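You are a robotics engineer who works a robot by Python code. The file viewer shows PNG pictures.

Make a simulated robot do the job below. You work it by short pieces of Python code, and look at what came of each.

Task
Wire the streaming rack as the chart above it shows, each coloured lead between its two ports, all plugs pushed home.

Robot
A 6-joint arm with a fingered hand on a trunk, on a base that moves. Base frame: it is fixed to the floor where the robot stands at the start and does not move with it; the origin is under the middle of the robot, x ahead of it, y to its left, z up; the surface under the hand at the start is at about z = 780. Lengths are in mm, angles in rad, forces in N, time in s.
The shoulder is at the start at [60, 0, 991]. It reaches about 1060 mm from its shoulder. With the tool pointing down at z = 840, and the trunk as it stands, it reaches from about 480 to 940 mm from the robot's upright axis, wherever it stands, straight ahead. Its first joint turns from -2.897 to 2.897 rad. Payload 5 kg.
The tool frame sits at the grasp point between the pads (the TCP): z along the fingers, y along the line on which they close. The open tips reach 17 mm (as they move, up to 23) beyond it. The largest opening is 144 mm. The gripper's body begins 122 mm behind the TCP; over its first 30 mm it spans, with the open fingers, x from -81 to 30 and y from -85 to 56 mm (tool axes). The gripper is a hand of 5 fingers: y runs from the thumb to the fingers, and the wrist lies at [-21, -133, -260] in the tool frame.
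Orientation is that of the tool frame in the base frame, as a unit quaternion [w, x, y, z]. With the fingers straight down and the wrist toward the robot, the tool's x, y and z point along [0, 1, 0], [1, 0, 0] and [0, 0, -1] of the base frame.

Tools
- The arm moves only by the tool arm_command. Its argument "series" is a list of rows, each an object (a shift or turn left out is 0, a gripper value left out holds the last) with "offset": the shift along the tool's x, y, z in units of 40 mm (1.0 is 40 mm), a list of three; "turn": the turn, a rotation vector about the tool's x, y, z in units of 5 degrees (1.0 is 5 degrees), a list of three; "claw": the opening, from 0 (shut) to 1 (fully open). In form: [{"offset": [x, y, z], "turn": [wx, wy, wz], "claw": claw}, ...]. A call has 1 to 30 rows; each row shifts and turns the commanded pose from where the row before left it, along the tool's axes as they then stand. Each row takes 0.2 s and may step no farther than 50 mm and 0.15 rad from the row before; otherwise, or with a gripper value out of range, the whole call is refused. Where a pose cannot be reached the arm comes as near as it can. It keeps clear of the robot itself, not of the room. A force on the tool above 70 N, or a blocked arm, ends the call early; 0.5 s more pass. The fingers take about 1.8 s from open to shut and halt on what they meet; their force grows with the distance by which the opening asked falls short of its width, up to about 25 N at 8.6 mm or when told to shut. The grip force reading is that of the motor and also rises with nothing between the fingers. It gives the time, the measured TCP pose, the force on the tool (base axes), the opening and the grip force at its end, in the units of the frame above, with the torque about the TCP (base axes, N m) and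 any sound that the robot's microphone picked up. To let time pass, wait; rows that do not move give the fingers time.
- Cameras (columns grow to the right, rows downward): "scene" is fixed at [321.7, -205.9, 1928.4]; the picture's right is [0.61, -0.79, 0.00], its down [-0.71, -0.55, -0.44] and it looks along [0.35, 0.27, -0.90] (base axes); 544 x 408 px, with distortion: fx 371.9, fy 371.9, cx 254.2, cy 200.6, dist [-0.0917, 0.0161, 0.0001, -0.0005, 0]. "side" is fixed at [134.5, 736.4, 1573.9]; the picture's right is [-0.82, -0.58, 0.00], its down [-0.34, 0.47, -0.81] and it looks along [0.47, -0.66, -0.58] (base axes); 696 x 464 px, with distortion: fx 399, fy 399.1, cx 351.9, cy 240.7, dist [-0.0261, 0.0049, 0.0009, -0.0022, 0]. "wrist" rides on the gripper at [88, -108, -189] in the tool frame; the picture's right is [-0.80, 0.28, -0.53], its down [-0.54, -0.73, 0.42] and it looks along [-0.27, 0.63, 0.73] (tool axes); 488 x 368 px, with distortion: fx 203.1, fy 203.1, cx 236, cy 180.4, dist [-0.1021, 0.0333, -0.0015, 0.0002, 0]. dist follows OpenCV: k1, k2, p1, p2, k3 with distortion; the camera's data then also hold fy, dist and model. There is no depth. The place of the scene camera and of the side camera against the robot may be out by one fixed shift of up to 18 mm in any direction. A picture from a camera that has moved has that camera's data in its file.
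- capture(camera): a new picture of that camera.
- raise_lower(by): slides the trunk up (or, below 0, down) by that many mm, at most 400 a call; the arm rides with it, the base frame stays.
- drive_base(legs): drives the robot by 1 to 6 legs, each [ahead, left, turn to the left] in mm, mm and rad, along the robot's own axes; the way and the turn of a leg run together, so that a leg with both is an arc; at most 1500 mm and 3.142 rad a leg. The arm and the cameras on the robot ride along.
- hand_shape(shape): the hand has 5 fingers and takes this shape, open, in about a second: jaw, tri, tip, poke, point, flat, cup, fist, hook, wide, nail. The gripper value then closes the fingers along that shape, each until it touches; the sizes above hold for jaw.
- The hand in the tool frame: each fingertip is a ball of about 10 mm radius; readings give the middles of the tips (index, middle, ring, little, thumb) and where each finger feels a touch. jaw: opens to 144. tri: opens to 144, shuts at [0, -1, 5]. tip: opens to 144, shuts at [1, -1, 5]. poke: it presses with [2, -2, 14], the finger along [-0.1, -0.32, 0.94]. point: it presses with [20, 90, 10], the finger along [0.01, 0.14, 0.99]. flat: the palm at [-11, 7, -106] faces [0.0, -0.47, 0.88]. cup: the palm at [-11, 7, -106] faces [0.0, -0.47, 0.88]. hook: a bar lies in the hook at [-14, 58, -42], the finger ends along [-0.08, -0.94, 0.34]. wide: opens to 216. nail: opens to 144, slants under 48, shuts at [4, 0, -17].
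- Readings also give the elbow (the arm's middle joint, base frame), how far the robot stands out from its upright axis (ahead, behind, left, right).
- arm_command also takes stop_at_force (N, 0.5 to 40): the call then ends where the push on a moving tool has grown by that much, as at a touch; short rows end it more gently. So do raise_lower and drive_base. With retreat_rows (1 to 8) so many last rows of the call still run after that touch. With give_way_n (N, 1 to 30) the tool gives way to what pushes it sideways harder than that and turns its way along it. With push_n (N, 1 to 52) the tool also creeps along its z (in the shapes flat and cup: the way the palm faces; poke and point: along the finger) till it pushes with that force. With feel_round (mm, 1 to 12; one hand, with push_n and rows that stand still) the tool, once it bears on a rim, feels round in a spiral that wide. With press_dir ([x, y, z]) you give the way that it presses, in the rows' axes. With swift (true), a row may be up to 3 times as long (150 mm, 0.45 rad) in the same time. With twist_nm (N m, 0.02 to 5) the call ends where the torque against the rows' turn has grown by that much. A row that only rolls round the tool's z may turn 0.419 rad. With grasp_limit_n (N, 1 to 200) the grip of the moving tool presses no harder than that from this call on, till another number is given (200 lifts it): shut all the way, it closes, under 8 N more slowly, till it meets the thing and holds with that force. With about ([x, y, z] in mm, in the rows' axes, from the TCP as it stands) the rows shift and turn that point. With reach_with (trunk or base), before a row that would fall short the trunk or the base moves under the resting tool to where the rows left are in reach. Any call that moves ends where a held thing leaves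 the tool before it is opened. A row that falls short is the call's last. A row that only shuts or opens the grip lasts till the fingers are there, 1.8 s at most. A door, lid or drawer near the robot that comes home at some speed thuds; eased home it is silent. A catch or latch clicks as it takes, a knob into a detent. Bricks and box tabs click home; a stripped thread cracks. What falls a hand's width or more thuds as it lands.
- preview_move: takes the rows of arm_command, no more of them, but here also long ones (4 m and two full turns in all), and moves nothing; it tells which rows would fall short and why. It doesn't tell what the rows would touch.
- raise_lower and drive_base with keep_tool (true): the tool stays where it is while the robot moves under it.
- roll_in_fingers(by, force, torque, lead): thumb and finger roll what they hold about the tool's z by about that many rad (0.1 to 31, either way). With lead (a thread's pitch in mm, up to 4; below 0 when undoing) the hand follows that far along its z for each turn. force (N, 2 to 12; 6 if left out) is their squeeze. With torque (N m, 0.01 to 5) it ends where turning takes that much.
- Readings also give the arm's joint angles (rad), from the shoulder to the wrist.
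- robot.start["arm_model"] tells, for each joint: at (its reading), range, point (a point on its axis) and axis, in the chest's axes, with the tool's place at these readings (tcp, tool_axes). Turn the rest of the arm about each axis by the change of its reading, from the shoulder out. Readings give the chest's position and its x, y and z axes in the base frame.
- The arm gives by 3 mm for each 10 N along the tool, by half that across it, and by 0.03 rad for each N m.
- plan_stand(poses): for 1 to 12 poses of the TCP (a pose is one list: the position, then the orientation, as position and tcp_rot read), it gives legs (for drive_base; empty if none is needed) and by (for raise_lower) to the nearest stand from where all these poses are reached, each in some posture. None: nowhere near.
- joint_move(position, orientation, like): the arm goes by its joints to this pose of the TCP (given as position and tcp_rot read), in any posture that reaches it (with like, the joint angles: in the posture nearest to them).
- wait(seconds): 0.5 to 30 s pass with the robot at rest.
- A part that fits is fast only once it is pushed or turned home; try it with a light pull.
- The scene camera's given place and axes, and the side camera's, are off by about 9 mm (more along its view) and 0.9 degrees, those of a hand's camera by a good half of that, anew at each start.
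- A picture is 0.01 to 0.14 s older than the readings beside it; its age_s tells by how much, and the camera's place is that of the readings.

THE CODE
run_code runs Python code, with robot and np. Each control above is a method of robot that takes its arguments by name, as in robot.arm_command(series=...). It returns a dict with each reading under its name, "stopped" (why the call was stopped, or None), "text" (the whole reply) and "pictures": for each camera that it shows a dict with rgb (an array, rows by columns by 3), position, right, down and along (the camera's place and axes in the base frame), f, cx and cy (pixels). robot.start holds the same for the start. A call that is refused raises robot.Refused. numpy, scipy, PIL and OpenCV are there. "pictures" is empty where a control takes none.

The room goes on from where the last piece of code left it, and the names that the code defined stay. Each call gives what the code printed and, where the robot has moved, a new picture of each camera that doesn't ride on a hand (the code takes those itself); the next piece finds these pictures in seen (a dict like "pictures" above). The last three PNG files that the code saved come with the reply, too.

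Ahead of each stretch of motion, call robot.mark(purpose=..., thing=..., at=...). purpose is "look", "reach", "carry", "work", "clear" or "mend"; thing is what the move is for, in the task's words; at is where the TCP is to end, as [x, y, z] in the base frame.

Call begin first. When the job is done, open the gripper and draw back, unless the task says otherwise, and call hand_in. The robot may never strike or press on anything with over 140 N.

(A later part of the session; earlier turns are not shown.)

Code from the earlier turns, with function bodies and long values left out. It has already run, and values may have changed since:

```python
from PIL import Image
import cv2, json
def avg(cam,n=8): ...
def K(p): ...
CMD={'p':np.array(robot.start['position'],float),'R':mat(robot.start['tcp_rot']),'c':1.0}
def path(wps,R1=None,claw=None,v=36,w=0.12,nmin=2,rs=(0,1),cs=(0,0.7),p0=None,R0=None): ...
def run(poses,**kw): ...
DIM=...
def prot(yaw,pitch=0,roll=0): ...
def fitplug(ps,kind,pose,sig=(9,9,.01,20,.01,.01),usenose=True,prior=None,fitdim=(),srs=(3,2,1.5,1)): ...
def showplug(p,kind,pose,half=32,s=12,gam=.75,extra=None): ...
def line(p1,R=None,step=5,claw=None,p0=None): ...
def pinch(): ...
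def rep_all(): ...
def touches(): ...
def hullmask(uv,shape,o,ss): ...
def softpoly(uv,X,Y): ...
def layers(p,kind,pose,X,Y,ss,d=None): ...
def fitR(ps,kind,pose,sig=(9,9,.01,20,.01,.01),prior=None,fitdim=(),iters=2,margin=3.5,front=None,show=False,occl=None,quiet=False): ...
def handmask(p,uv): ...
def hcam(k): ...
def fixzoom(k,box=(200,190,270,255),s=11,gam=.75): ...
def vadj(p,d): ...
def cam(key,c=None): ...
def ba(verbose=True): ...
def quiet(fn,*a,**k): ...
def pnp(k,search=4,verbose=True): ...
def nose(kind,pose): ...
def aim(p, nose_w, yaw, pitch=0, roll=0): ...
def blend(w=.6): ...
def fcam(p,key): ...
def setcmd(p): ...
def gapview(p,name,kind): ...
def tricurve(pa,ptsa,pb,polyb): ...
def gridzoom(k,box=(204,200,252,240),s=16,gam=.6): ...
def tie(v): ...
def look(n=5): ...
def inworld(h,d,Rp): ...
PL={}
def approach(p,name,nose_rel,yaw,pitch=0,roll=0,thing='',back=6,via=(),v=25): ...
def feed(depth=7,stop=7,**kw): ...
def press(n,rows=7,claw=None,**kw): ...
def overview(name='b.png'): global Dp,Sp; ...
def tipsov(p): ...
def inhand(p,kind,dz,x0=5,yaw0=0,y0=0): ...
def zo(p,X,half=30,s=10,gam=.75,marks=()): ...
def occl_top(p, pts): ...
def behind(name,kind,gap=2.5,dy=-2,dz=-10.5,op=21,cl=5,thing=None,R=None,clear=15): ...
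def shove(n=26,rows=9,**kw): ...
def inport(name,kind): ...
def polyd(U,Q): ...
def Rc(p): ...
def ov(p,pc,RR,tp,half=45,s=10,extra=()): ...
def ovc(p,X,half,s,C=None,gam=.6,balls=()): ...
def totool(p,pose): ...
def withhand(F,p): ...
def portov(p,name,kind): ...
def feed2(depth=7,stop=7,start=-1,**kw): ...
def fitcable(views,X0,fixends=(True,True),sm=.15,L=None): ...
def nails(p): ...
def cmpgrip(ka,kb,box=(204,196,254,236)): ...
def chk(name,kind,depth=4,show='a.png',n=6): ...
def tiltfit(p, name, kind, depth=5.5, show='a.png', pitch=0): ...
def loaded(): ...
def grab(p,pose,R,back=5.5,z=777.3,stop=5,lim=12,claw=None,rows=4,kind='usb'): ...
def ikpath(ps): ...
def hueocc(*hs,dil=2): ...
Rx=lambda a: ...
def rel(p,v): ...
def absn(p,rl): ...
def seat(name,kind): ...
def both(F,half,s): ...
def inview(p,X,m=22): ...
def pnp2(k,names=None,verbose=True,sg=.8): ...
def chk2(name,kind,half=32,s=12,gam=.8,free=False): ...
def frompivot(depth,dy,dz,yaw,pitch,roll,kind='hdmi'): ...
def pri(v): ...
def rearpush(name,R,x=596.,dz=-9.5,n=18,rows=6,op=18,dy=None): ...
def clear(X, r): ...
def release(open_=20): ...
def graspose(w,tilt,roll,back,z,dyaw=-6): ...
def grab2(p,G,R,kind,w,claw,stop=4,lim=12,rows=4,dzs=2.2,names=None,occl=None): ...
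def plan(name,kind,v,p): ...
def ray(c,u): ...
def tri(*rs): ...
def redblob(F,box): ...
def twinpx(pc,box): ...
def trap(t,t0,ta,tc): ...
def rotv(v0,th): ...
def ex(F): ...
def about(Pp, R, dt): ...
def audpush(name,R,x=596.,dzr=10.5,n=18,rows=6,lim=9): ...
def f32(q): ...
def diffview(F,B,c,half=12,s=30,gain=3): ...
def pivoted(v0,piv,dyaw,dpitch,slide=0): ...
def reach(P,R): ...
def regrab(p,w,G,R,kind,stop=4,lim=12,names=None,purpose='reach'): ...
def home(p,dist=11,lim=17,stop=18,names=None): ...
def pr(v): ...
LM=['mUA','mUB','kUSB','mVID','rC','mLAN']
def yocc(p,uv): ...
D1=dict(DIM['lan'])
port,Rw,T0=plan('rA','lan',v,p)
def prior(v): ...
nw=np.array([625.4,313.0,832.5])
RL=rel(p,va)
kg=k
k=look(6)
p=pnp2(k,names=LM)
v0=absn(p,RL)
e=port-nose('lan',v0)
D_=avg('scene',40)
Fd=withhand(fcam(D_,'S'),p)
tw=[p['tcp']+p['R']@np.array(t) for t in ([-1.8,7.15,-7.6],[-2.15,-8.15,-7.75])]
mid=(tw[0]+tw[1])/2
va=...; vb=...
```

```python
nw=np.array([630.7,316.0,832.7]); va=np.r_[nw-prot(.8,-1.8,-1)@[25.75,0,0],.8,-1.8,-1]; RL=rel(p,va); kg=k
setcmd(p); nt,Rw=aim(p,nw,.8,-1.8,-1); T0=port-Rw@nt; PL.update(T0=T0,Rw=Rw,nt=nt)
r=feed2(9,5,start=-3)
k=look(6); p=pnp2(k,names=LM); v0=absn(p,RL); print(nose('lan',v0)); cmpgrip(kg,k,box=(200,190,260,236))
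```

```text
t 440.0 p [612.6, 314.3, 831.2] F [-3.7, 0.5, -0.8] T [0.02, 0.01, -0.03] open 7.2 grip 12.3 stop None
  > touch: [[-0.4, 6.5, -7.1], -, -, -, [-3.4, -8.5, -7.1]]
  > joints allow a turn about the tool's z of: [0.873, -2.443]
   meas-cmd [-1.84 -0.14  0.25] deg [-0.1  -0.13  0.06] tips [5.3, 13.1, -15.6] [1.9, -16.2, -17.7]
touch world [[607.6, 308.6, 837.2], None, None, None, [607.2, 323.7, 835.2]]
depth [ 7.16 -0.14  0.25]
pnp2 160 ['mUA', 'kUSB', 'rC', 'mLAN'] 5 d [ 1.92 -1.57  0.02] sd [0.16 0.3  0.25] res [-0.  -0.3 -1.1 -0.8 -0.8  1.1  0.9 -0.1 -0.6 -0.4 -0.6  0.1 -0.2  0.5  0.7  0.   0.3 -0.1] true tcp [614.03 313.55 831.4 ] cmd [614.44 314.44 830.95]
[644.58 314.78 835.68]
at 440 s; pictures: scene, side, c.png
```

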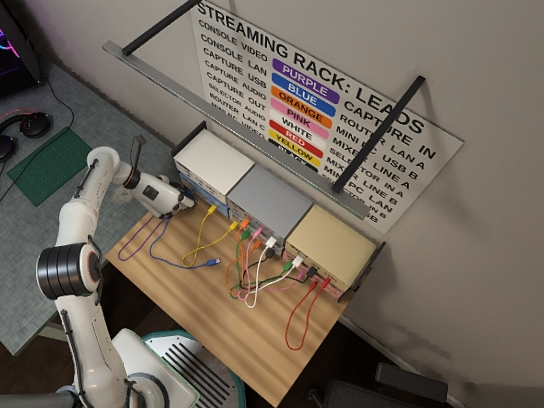

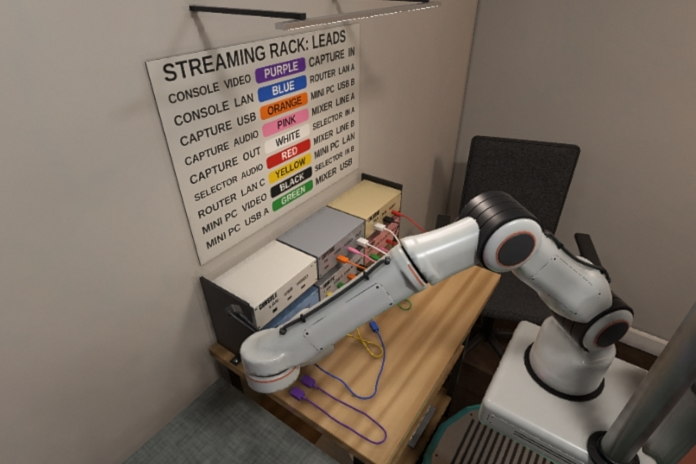

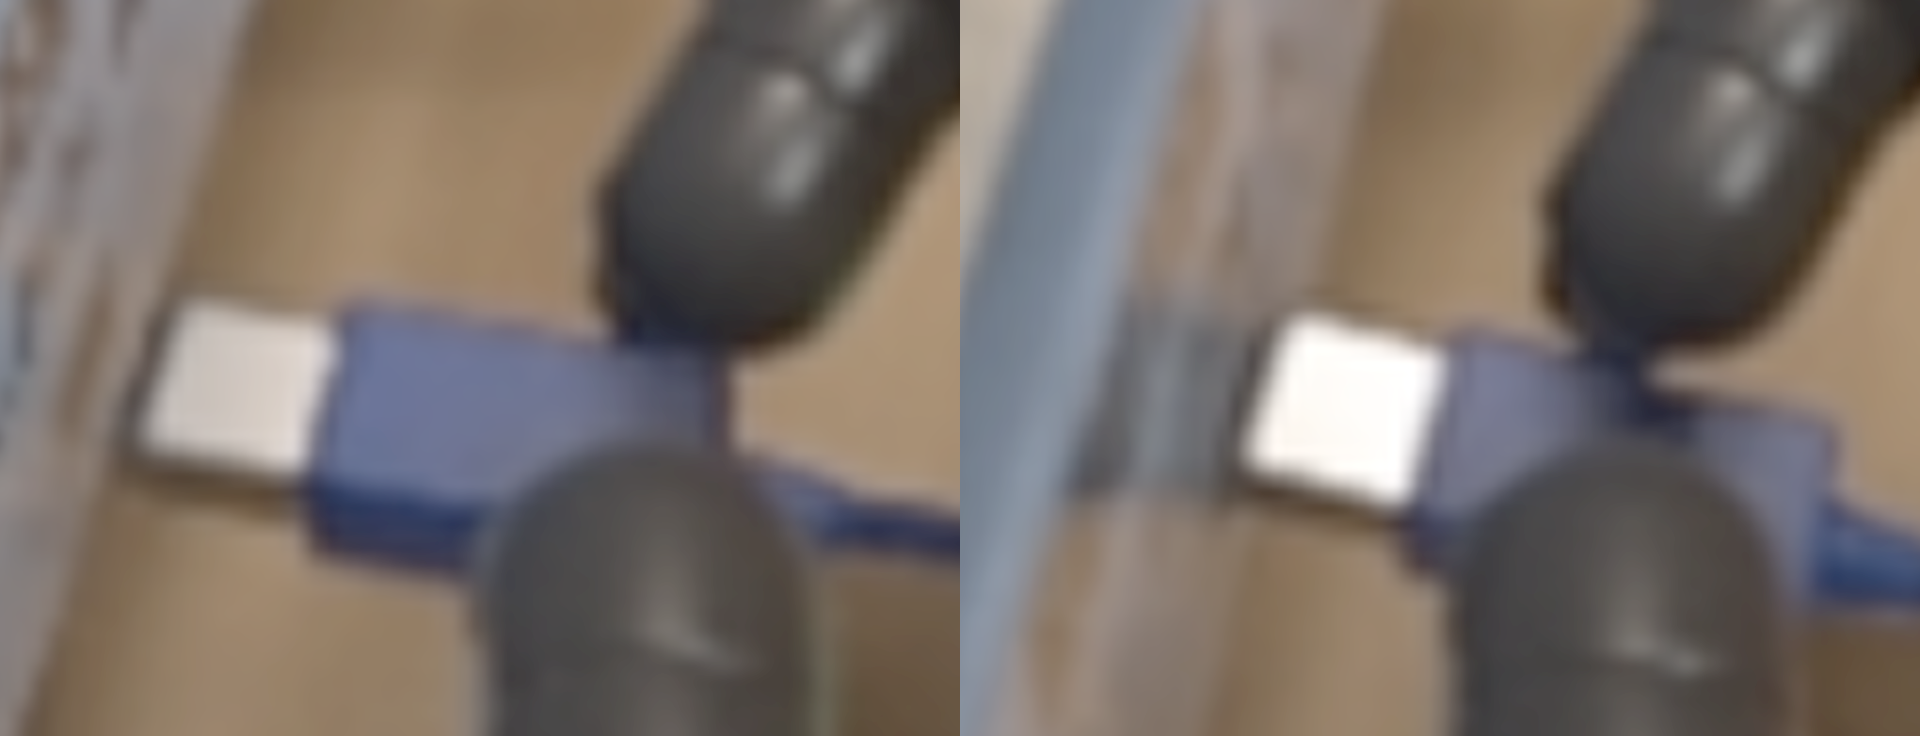

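```python
D_=avg('scene',40); Fd=withhand(fcam(D_,'S'),p)
tw=[p['tcp']+p['R']@np.array(t) for t in ([-.4,6.5,-7.1],[-3.4,-8.5,-7.1])]; mid=(tw[0]+tw[1])/2; print(mid)
vi=frompivot(0,0,0,-1,2,0,'lan')
for h in (11.3,10):
    DIM['lan']=dict(D1,h=h)
    va=fitR([p],'lan',vi,sig=(9,9,3,20,8,3),prior=prior,margin=2.5); print(nose('lan',va)-port)
    vb=fitR([p,Fd],'lan',va,sig=(9,9,3,20,8,3),prior=prior,margin=2.5); print(nose('lan',vb)-port)
DIM['lan']=D1
Image.fromarray(np.vstack([showplug(p,'lan',va,half=32,s=11,gam=.6,extra=portov(p,'rA','lan')),showplug(Fd,'lan',va,half=16,s=22,extra=portov(Fd,'rA','lan'))])).save('a.png')
```

```text
[608.84 315.42 836.37]
lan pose [609.13 314.28 831.63  -7.1    0.74 -13.69] sd [0.04 0.14 0.24 0.16 0.27 0.86] rms 1.57 {}
[-1.33 -4.55 -3.11]
lan pose [609.26 313.6  830.55  -7.19   0.47 -13.88] sd [0.04 0.1  0.15 0.15 0.27 0.82] rms 1.61 {}
[-1.2  -5.26 -4.32]
lan pose [609.27 314.4  831.86  -5.68   2.85 -12.27] sd [0.07 0.17 0.28 0.48 0.81 0.85] rms 1.58 {}
[-1.15 -3.79 -1.94]
lan pose [609.34 314.25 831.64  -5.35   3.43 -12.51] sd [0.05 0.11 0.18 0.31 0.53 0.83] rms 1.65 {}
[-1.08 -3.79 -1.9 ]
at 441 s; pictures: a.png
```

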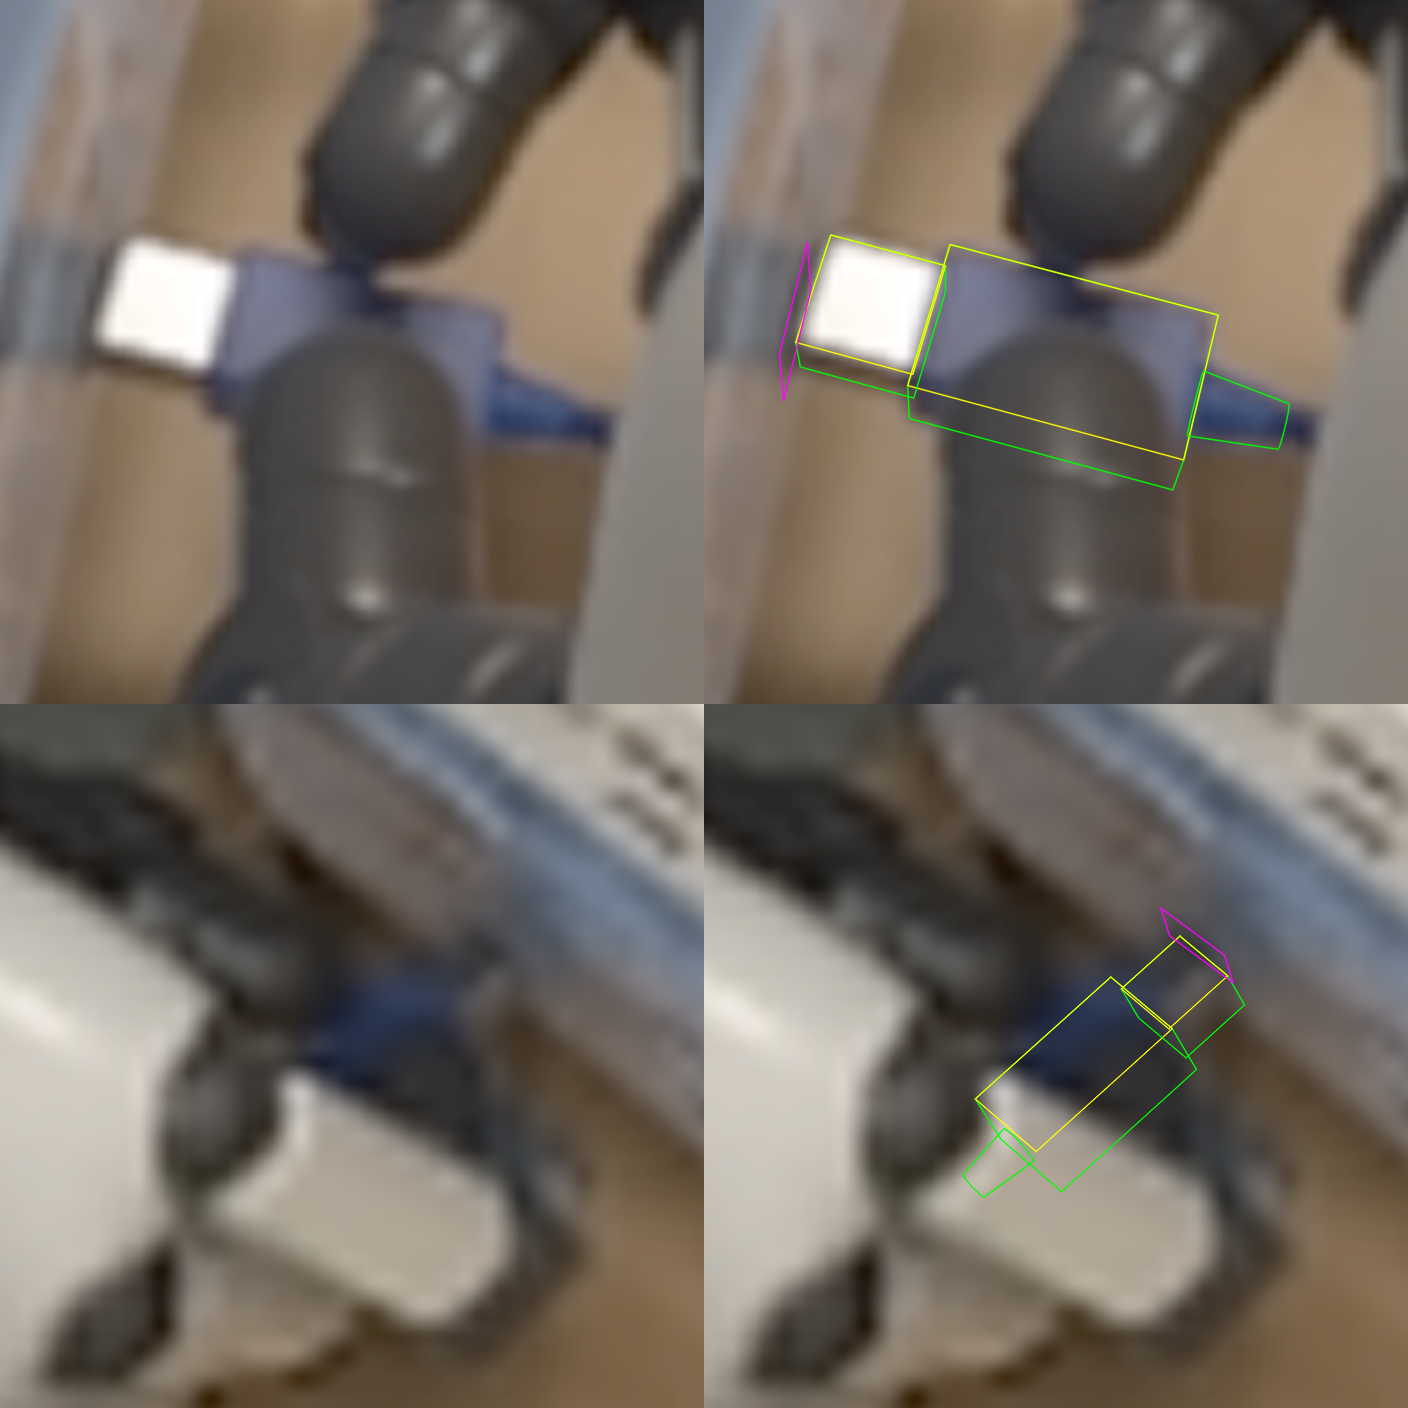

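```python
setcmd(p); P0=CMD['p'].copy(); Gd=np.array([584,303,787.5]); Rd=CMD['R']
robot.mark(purpose='mend',thing=PL['thing'],at=[float(x) for x in Gd])
r=run(path([P0+[-8,-1,-2],[590,307,805],Gd],Rd,v=12)); touches()
r=run([(Gd,Rd,18/140)]); touches()
k=look(6); p=pnp2(k,names=LM); w=fitR([p],'lan',[580,305,787.3,0,0,0])
Image.fromarray(showplug(p,'lan',w,half=36,s=10)).save('a.png')
Image.fromarray(cv2.resize(p['rgb'],None,fx=2.5,fy=2.5,interpolation=cv2.INTER_CUBIC)).save('c.png')
```

```text
t 442.2 p [584.7, 303.1, 786.7] F [-0.7, -0.1, 0.2] T [0.0, 0.02, 0.01] open 5.7 grip 6.5 stop None
  > touch: [[-0.9, 7.9, -6.7], -, -, -, [-2.1, -8.0, -5.5]]
  > joints allow a turn about the tool's z of: [0.698, -2.269]
   meas-cmd [ 0.7  0.1 -0.8] deg [-0.04  0.04  0.12] tips [4.7, 12.9, -14.7] [3.4, -16.0, -17.5]
touch world [[579.3, 296.0, 792.1], None, None, None, [581.1, 311.8, 790.0]]
t 443.7 p [584.8, 303.0, 786.9] F [0.6, 1.0, -0.3] T [-0.05, -0.01, 0.04] open 19.1 grip 0.0 stop None
  > mean force: [-0.07, -0.04, 0.17]
  > joints allow a turn about the tool's z of: [0.698, -2.269]
   meas-cmd [ 0.8  0.  -0.6] deg [-0.01  0.03  0.01] tips [3.9, 20.1, -16.2] [2.8, -20.7, -17.0]
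pnp2 161 ['mUA', 'mUB', 'rC', 'mLAN'] 10 d [1.08 0.31 0.64] sd [0.12 0.11 0.06] res [-0.1  0.4 -0.5 -1.5 -0.2  1.   0.4 -0.1 -0.7  0.7 -0.7 -0.1 -0.4  0.8  0.6  0.2  0.1 -0.4  0.2 -0.7 -0.5 -0.2 -0.2 -0.6  0.3 -0.1  0.6  0.3] true tcp [584.85 303.66 787.52] cmd [584.  303.  787.5]
lan pose [579.27 304.87 787.3    4.91   0.    -0.  ] sd [0.03 0.03 0.01 0.09 0.01 0.01] rms 1.58 {}
at 444 s; pictures: scene, side, a.png, c.png
```

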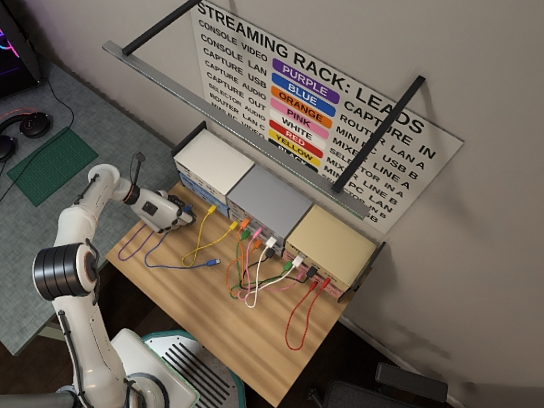

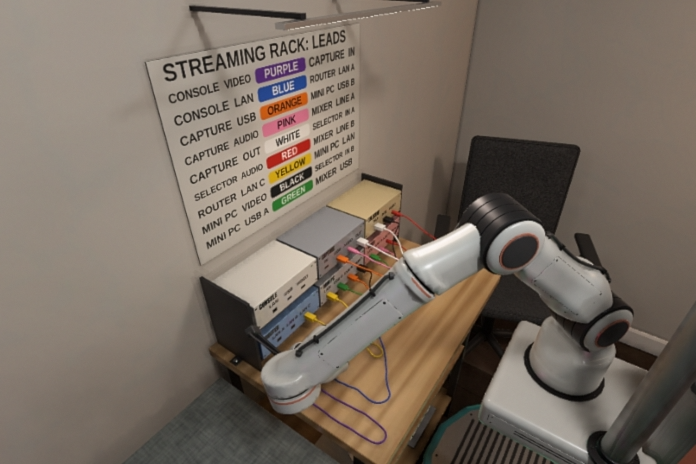

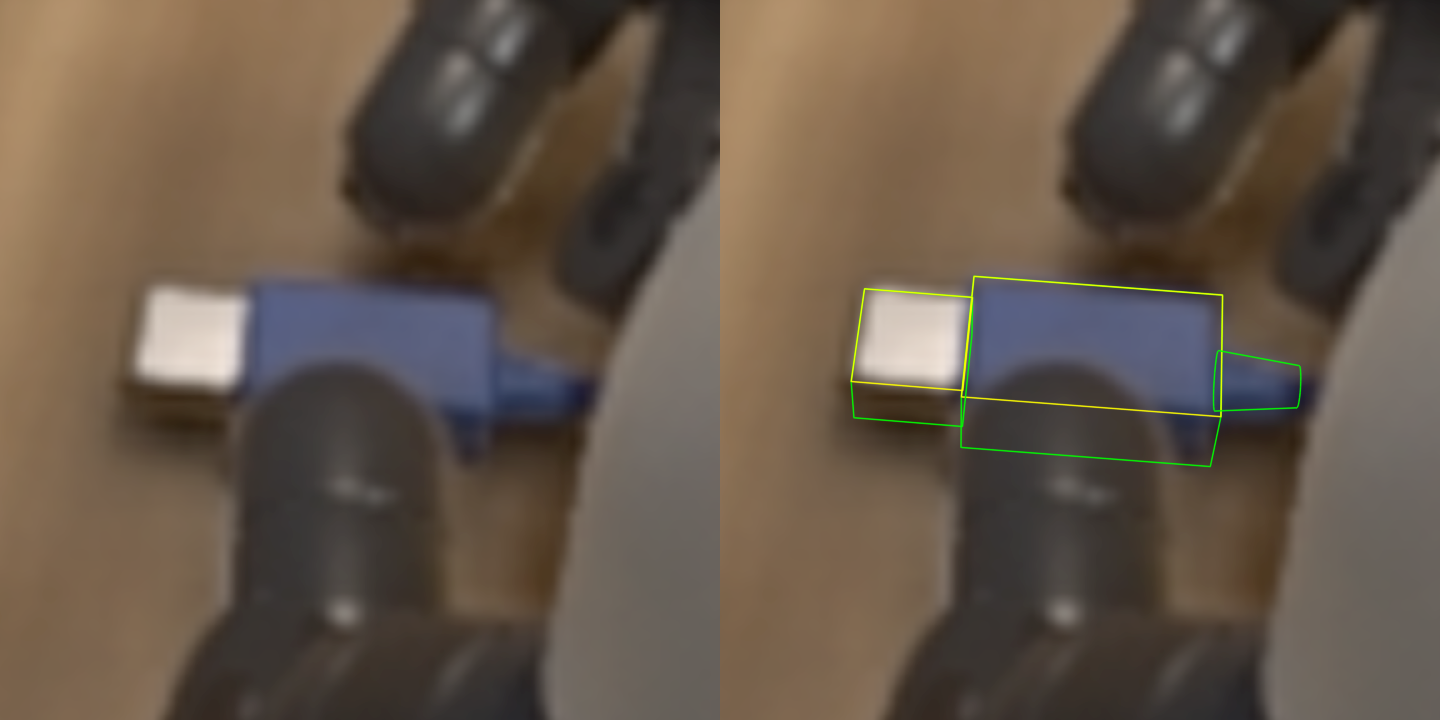

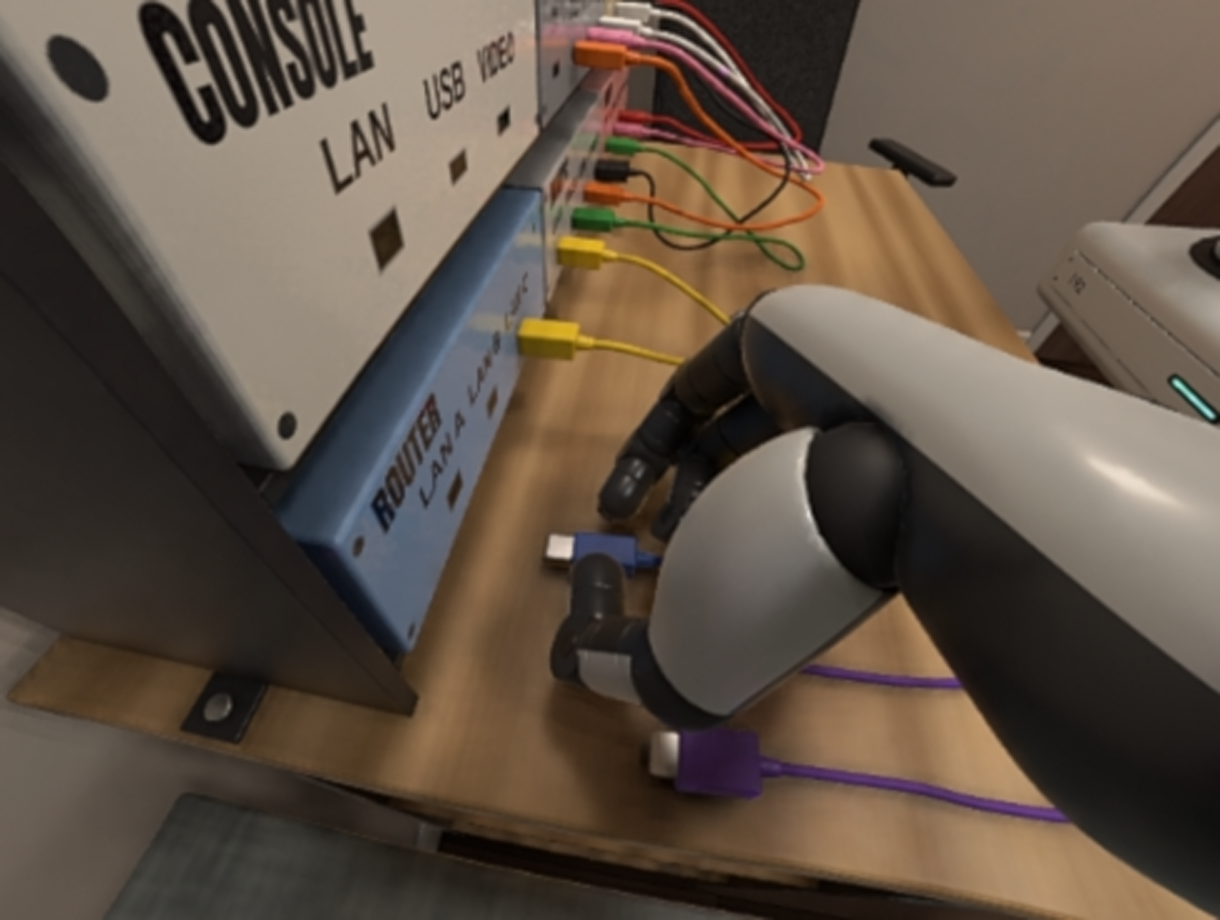

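```python
G,R=graspose(w,28,3,5.5,777.9,dyaw=-6); print(G)
k,p,v=regrab(p,w,G,R,'lan',names=LM,purpose='reach')
```

```text
[573.81 304.14 777.9 ]
t 445.3 p [572.2, 303.5, 777.0] F [0.4, -0.3, 0.6] T [-0.02, 0.0, 0.04] open 19.1 grip 0.0 stop None
  > joints allow a turn about the tool's z of: [1.047, -1.92]
   meas-cmd [-1.61 -0.64 -0.9 ] deg [ 0.24 -0.08 -0.  ] tips [3.9, 20.1, -16.2] [2.8, -20.7, -17.0]
t 447.2 p [572.3, 303.7, 777.1] F [0.5, 0.6, 0.6] T [-0.02, -0.01, 0.02] open 9.7 grip 12.4 stop None
  > mean force: [-0.09, -0.19, 0.06]
  > touch: [[3.0, 6.5, -15.4], -, -, -, [3.6, -7.7, -16.4]]
  > joints allow a turn about the tool's z of: [1.047, -1.92]
   meas-cmd [-1.51 -0.44 -0.8 ] deg [ 0.15  0.06 -0.14] tips [3.9, 14.7, -15.9] [3.3, -15.7, -18.6]
touch world [[567.7, 296.5, 791.8], None, None, None, [568.0, 310.6, 793.7]]
pnp2 162 ['mUA', 'rC', 'mLAN'] 8 d [ 0.66 -0.54  0.61] sd [0.14 0.14 0.12] res [-0.1  0.4 -0.3  0.6  0.3 -0.3 -0.5 -0.  -0.5 -0.3  0.3 -0.3  0.3  0.6 -0.5 -0.4 -0.4 -1.   0.5  0.1  0.5 -0.1] true tcp [573.73 304.18 777.92] cmd [573.81 304.14 777.9 ]
lan pose [579.77 304.48 787.31   6.65   0.    -0.  ] sd [0.03 0.04 0.01 0.14 0.01 0.01] rms 1.14 {}
tcp in plug [-6.03  0.4  -9.39] nails [array([-6.89, -7.68, -1.9 ]), array([-6.12,  7.66,  0.17])]
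at 447 s; pictures: scene, side, a.png
```

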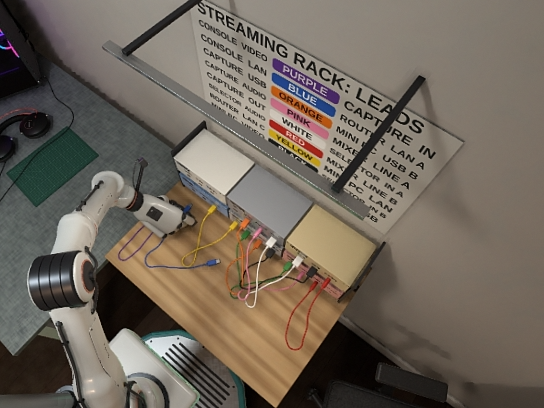

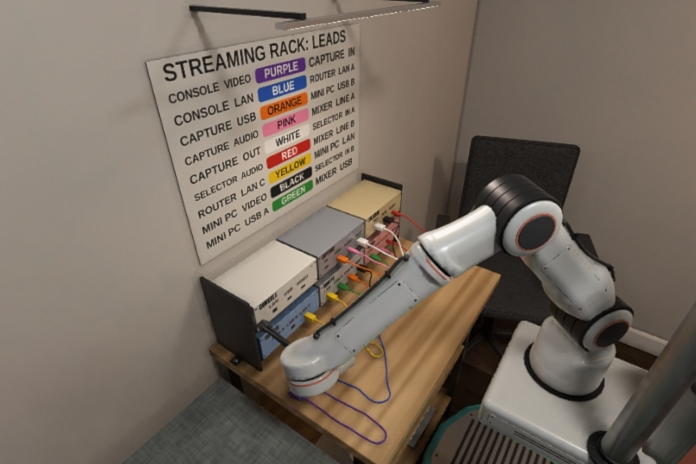

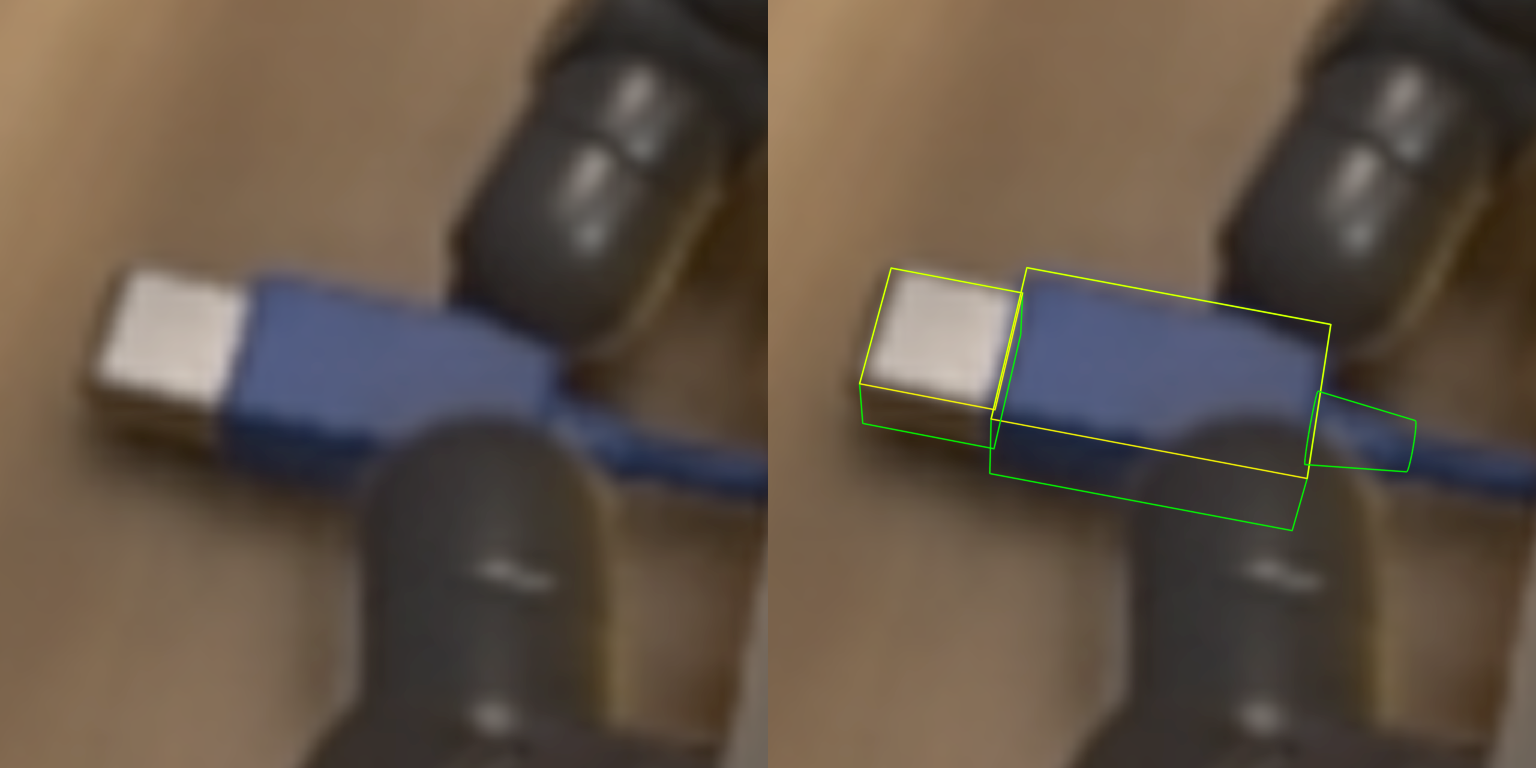

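```python
v=np.array([579.8,304.55,787.4,6.2,0,0]); RL=rel(p,v); kg=k
nw=nose('lan',v)
approach(p,'rA',nw-p['tcp'],v[3],0,0,thing=PL['thing'],back=4.5,via=[p['tcp']+[1,1,14],[587,313,820]],v=18)
k=look(6); p=pnp2(k,names=LM); v0=absn(p,RL); print(v0,nose('lan',v0),port); cmpgrip(kg,k,box=(200,190,260,236))
Image.fromarray(showplug(p,'lan',v0,half=36,s=10,extra=portov(p,'rA','lan'))).save('a.png')
e=port-nose('lan',v0); print(e)
```

```text
t 448.6 p [598.9, 316.3, 825.6] F [-0.3, -0.1, 0.2] T [-0.02, 0.0, 0.03] open 9.7 grip 11.7 stop None
  > touch: [[2.6, 6.1, -13.9], -, -, -, [3.2, -8.3, -15.6]]
  > joints allow a turn about the tool's z of: [1.047, -2.269]
   meas-cmd [-0.79  0.23 -0.  ] deg [ 0.15  0.1  -0.43] tips [3.9, 14.7, -15.9] [3.3, -15.7, -18.6]
off [-5.29  0.23 -0.  ]
pnp2 163 ['mUA', 'mUB', 'rC', 'mLAN'] 5 d [ 1.62 -0.98  1.09] sd [0.18 0.27 0.32] res [-0.4  0.6 -0.3 -0.5 -1.   1.8  0.4  0.6 -1.1 -0.4 -0.8 -1.3 -0.1 -1.1  0.3  0.2  0.9  0.3] true tcp [598.77 315.43 825.84] cmd [599.69 316.07 825.6 ]
[604.87 315.05 835.3   -0.63  -0.22   0.21] [630.62 314.76 835.21] [636.01 315.64 835.08]
[ 5.39  0.88 -0.12]
at 449 s; pictures: scene, side, c.png, a.png
```

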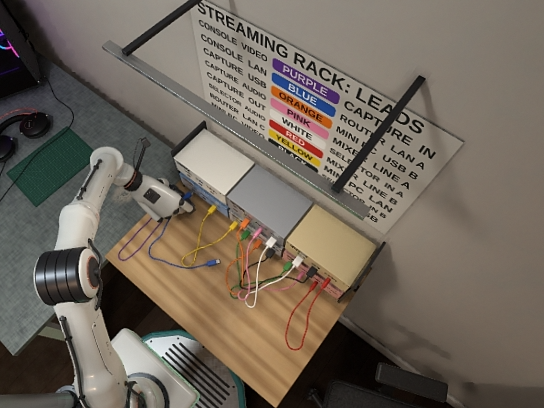

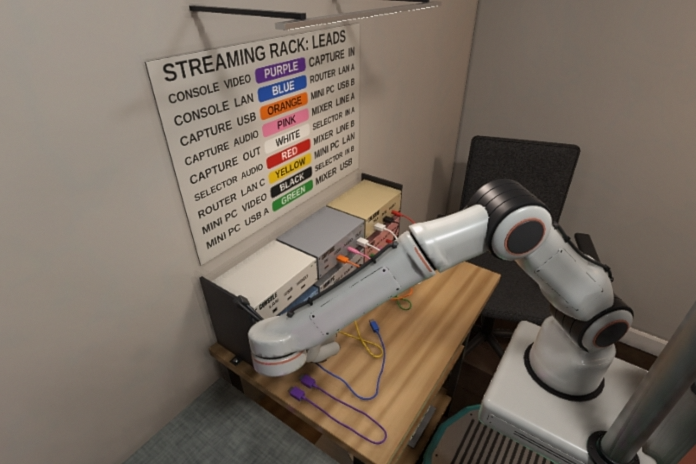

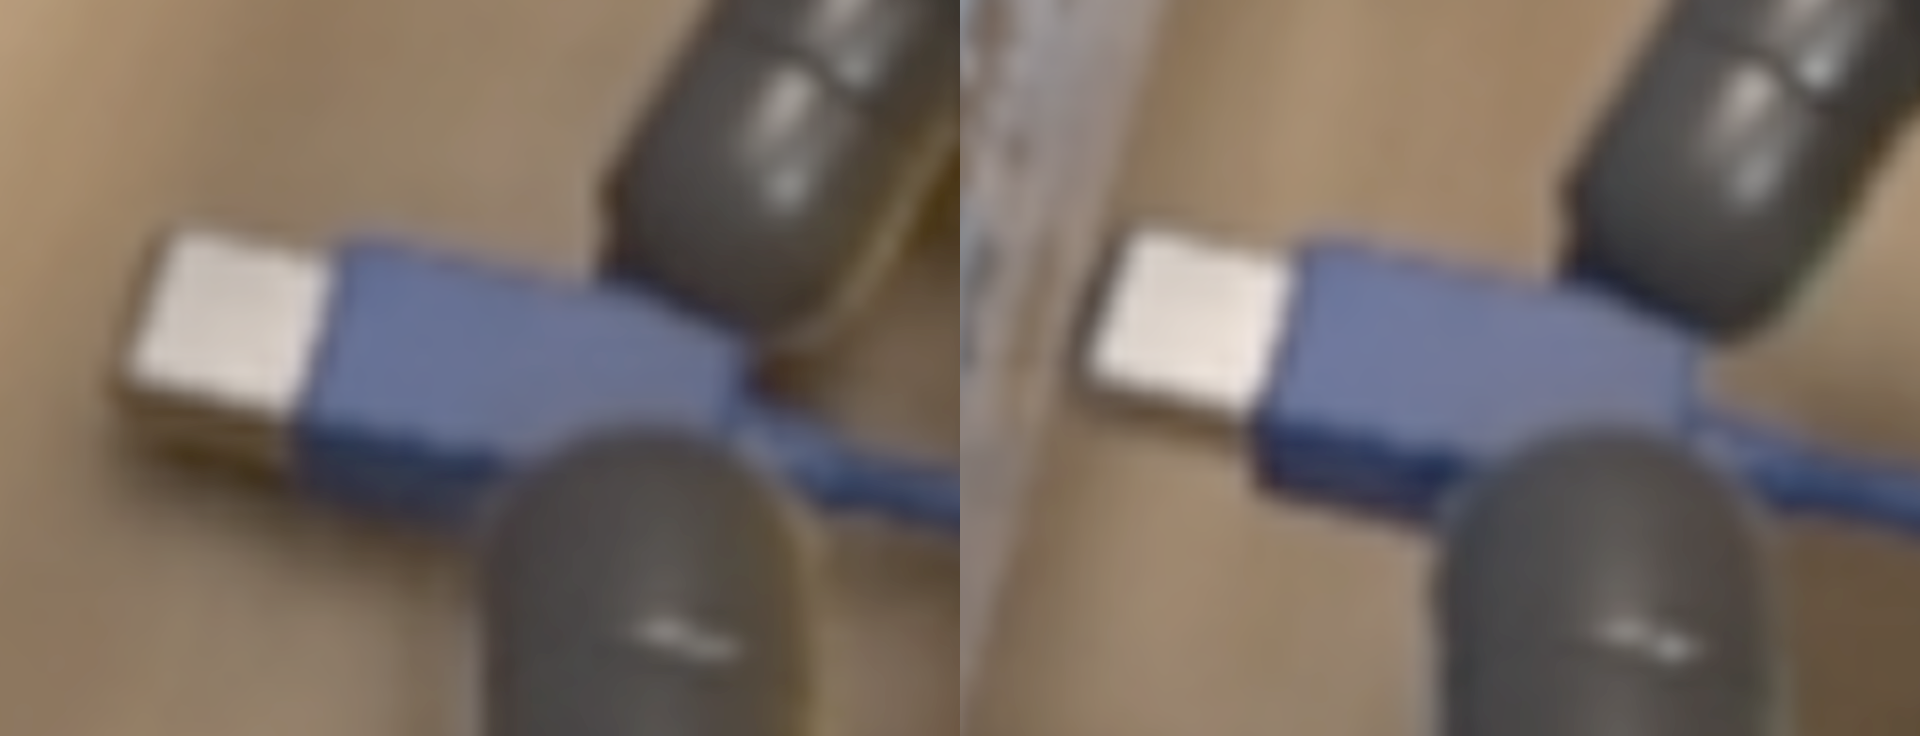

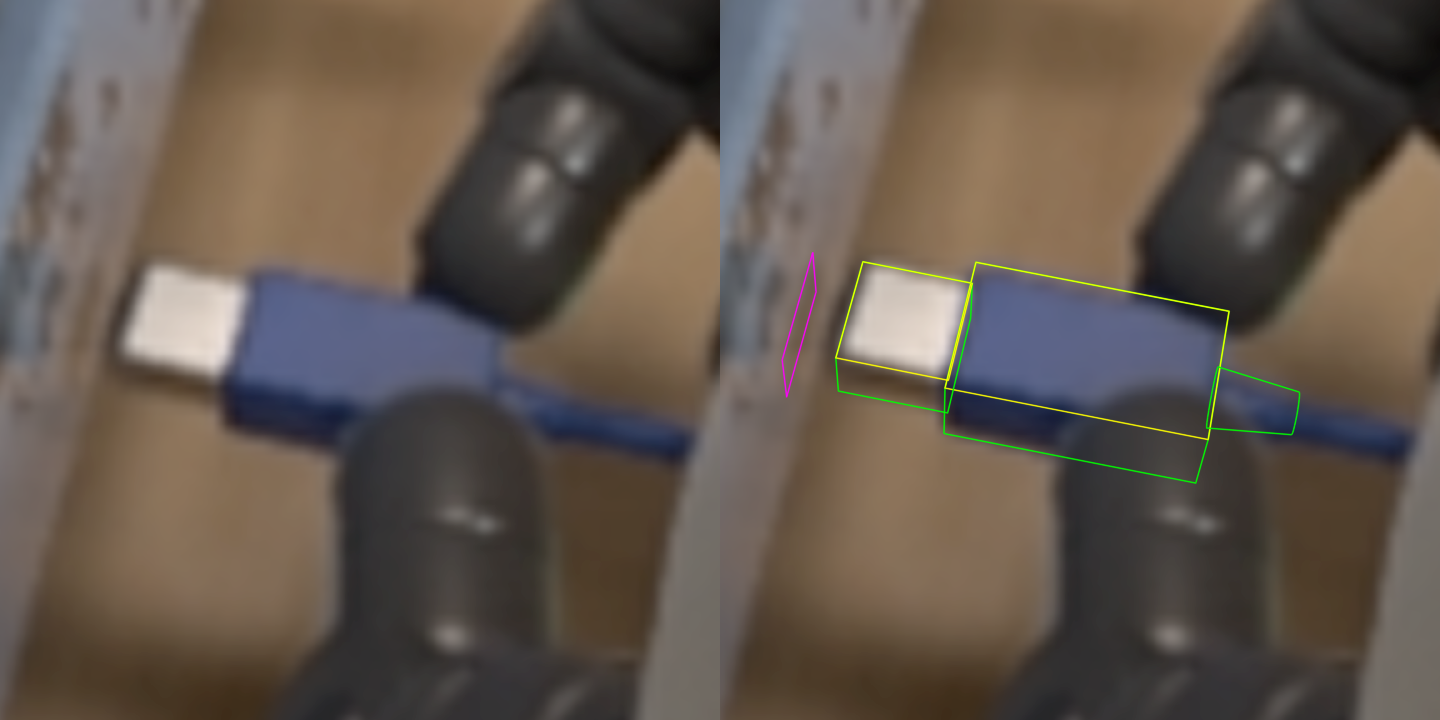

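```python
PL['T0']=PL['T0']+[1,.7,-.1]
r=feed2(7,5,start=-3)
k=look(6); p=pnp2(k,names=LM); v0=absn(p,RL); print(nose('lan',v0)-port); cmpgrip(kg,k,box=(200,190,260,236))
```

```text
t 450.6 p [609.6, 317.7, 824.8] F [-2.1, 0.0, 0.6] T [0.01, -0.06, -0.03] open 10.1 grip 11.7 stop stopped in row 6: the force on the tool changed by as much as was asked; the commanded pose now lies on the row's line, as far along as the tool got
  > touch: [[1.1, 6.5, -13.6], -, -, -, [3.3, -8.3, -16.5]]
  > joints allow a turn about the tool's z of: [1.047, -2.269]
  > stopped in row 6: the force on the tool changed by as much as was asked; the commanded pose now lies on the row's line, as far along as the tool got
   meas-cmd [-2.59  0.93 -0.7 ] deg [ 0.25 -0.16 -0.42] tips [3.9, 14.7, -15.9] [3.3, -15.7, -18.6]
touch world [[603.3, 311.3, 836.9], None, None, None, [605.9, 325.6, 841.4]]
depth [ 4.41  0.93 -0.7 ]
pnp2 164 ['mUA', 'mUB', 'kUSB', 'mVID', 'rC', 'mLAN'] 4 d [ 1.45 -0.37  0.57] sd [0.15 0.27 0.31] res [ 0.2  0.7 -0.4 -0.5 -1.5  0.1  0.4 -0.4  0.2  1.8  1.   0.7 -0.9 -3.4 -0.5 -2.7 -0.3 -0.   0.8  0.7] true tcp [609.72 316.76 826.  ] cmd [612.19 316.77 825.5 ]
[5.52 0.52 0.42]
at 451 s; pictures: scene, side, c.png
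```

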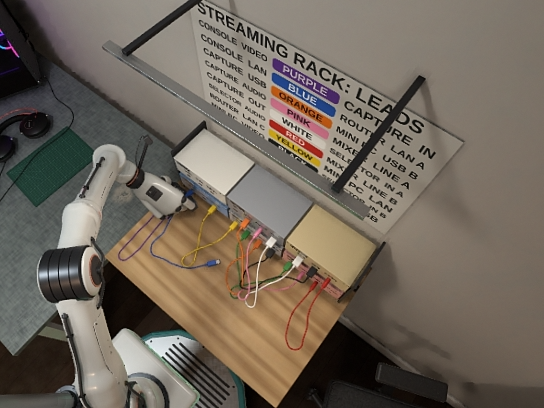

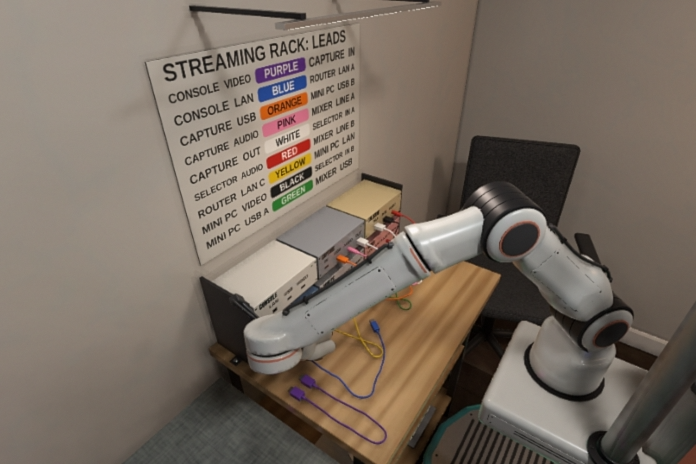

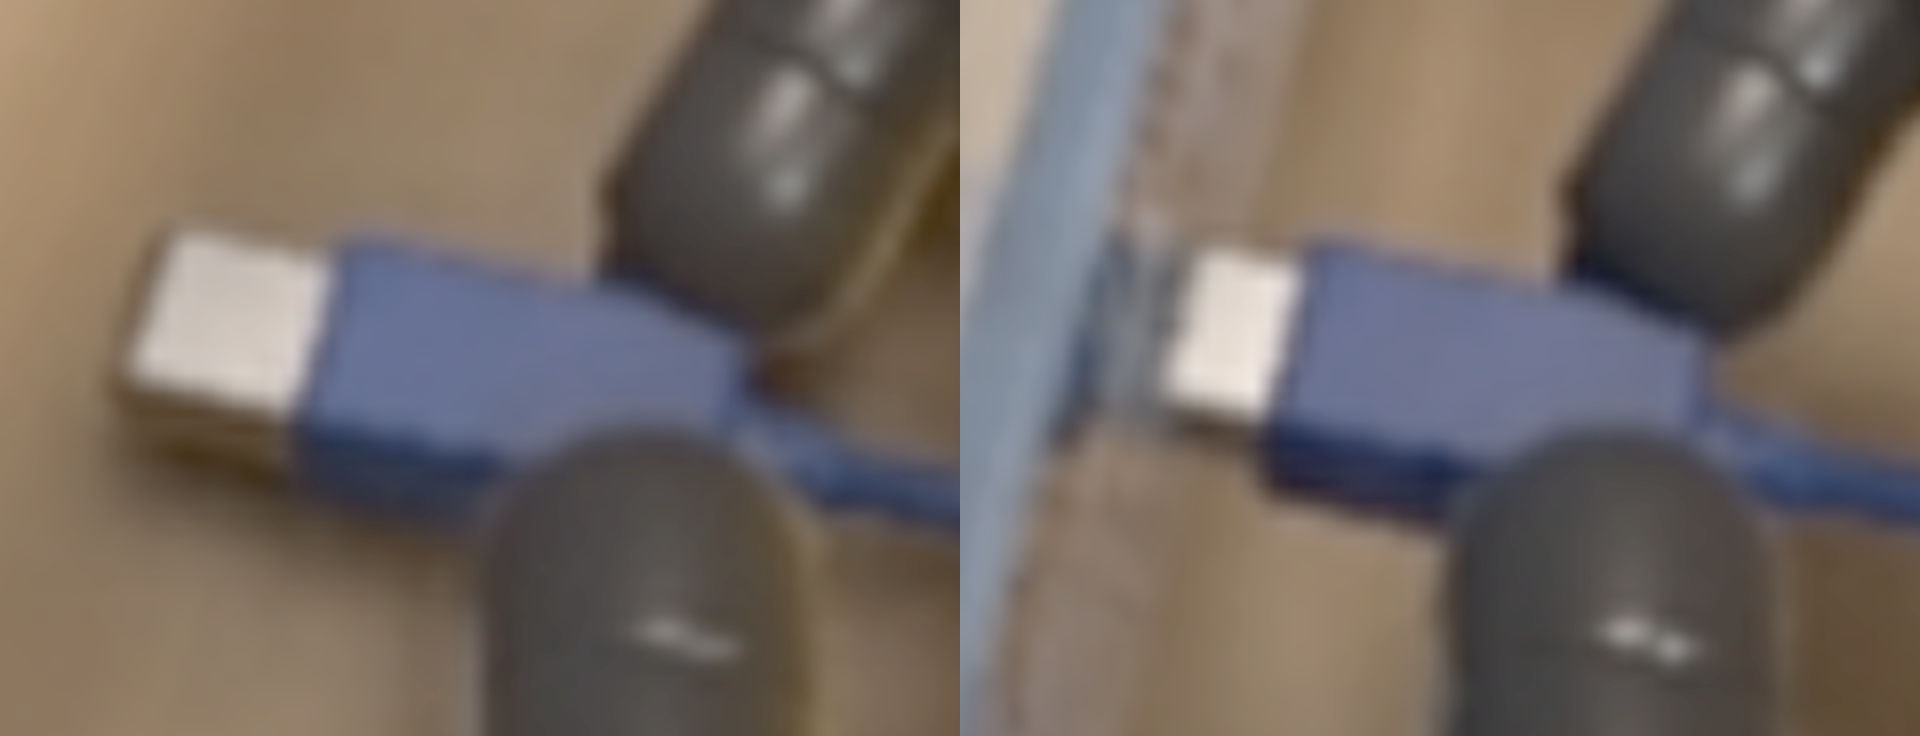

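```python
k,p,r=home(p,12.5,names=LM)
```

```text
t 452.9 p [617.9, 317.3, 825.9] F [-11.6, -1.3, 1.5] T [0.0, -0.19, -0.02] open 9.9 grip 17.2 stop None
  > touch: [[2.2, 8.1, -11.9], -, -, -, [0.0, -7.4, -15.9]]
  > joints allow a turn about the tool's z of: [1.047, -2.269]
  > heard: snap
   meas-cmd [-4.32  0.54 -0.1 ] deg [ 0.06 -0.12 -0.29] tips [5.7, 14.5, -15.7] [0.9, -14.7, -19.2]
touch world [[613.1, 309.1, 836.9], None, None, None, [611.5, 324.8, 840.4]]
pnp2 165 ['mUA', 'mUB', 'kUSB', 'mVID', 'rC', 'mLAN'] 1 d [ 1.03 -0.22  0.24] sd [0.16 0.42 0.42] res [-0.2  0.5 -0.1 -0.9 -2.1 -0.1  0.2 -0.6  0.2  1.6  0.4  0.4  0.  -0.2] true tcp [618.93 317.18 827.15] cmd [622.22 316.76 826.  ]
at 453 s; pictures: scene, side, c.png
```

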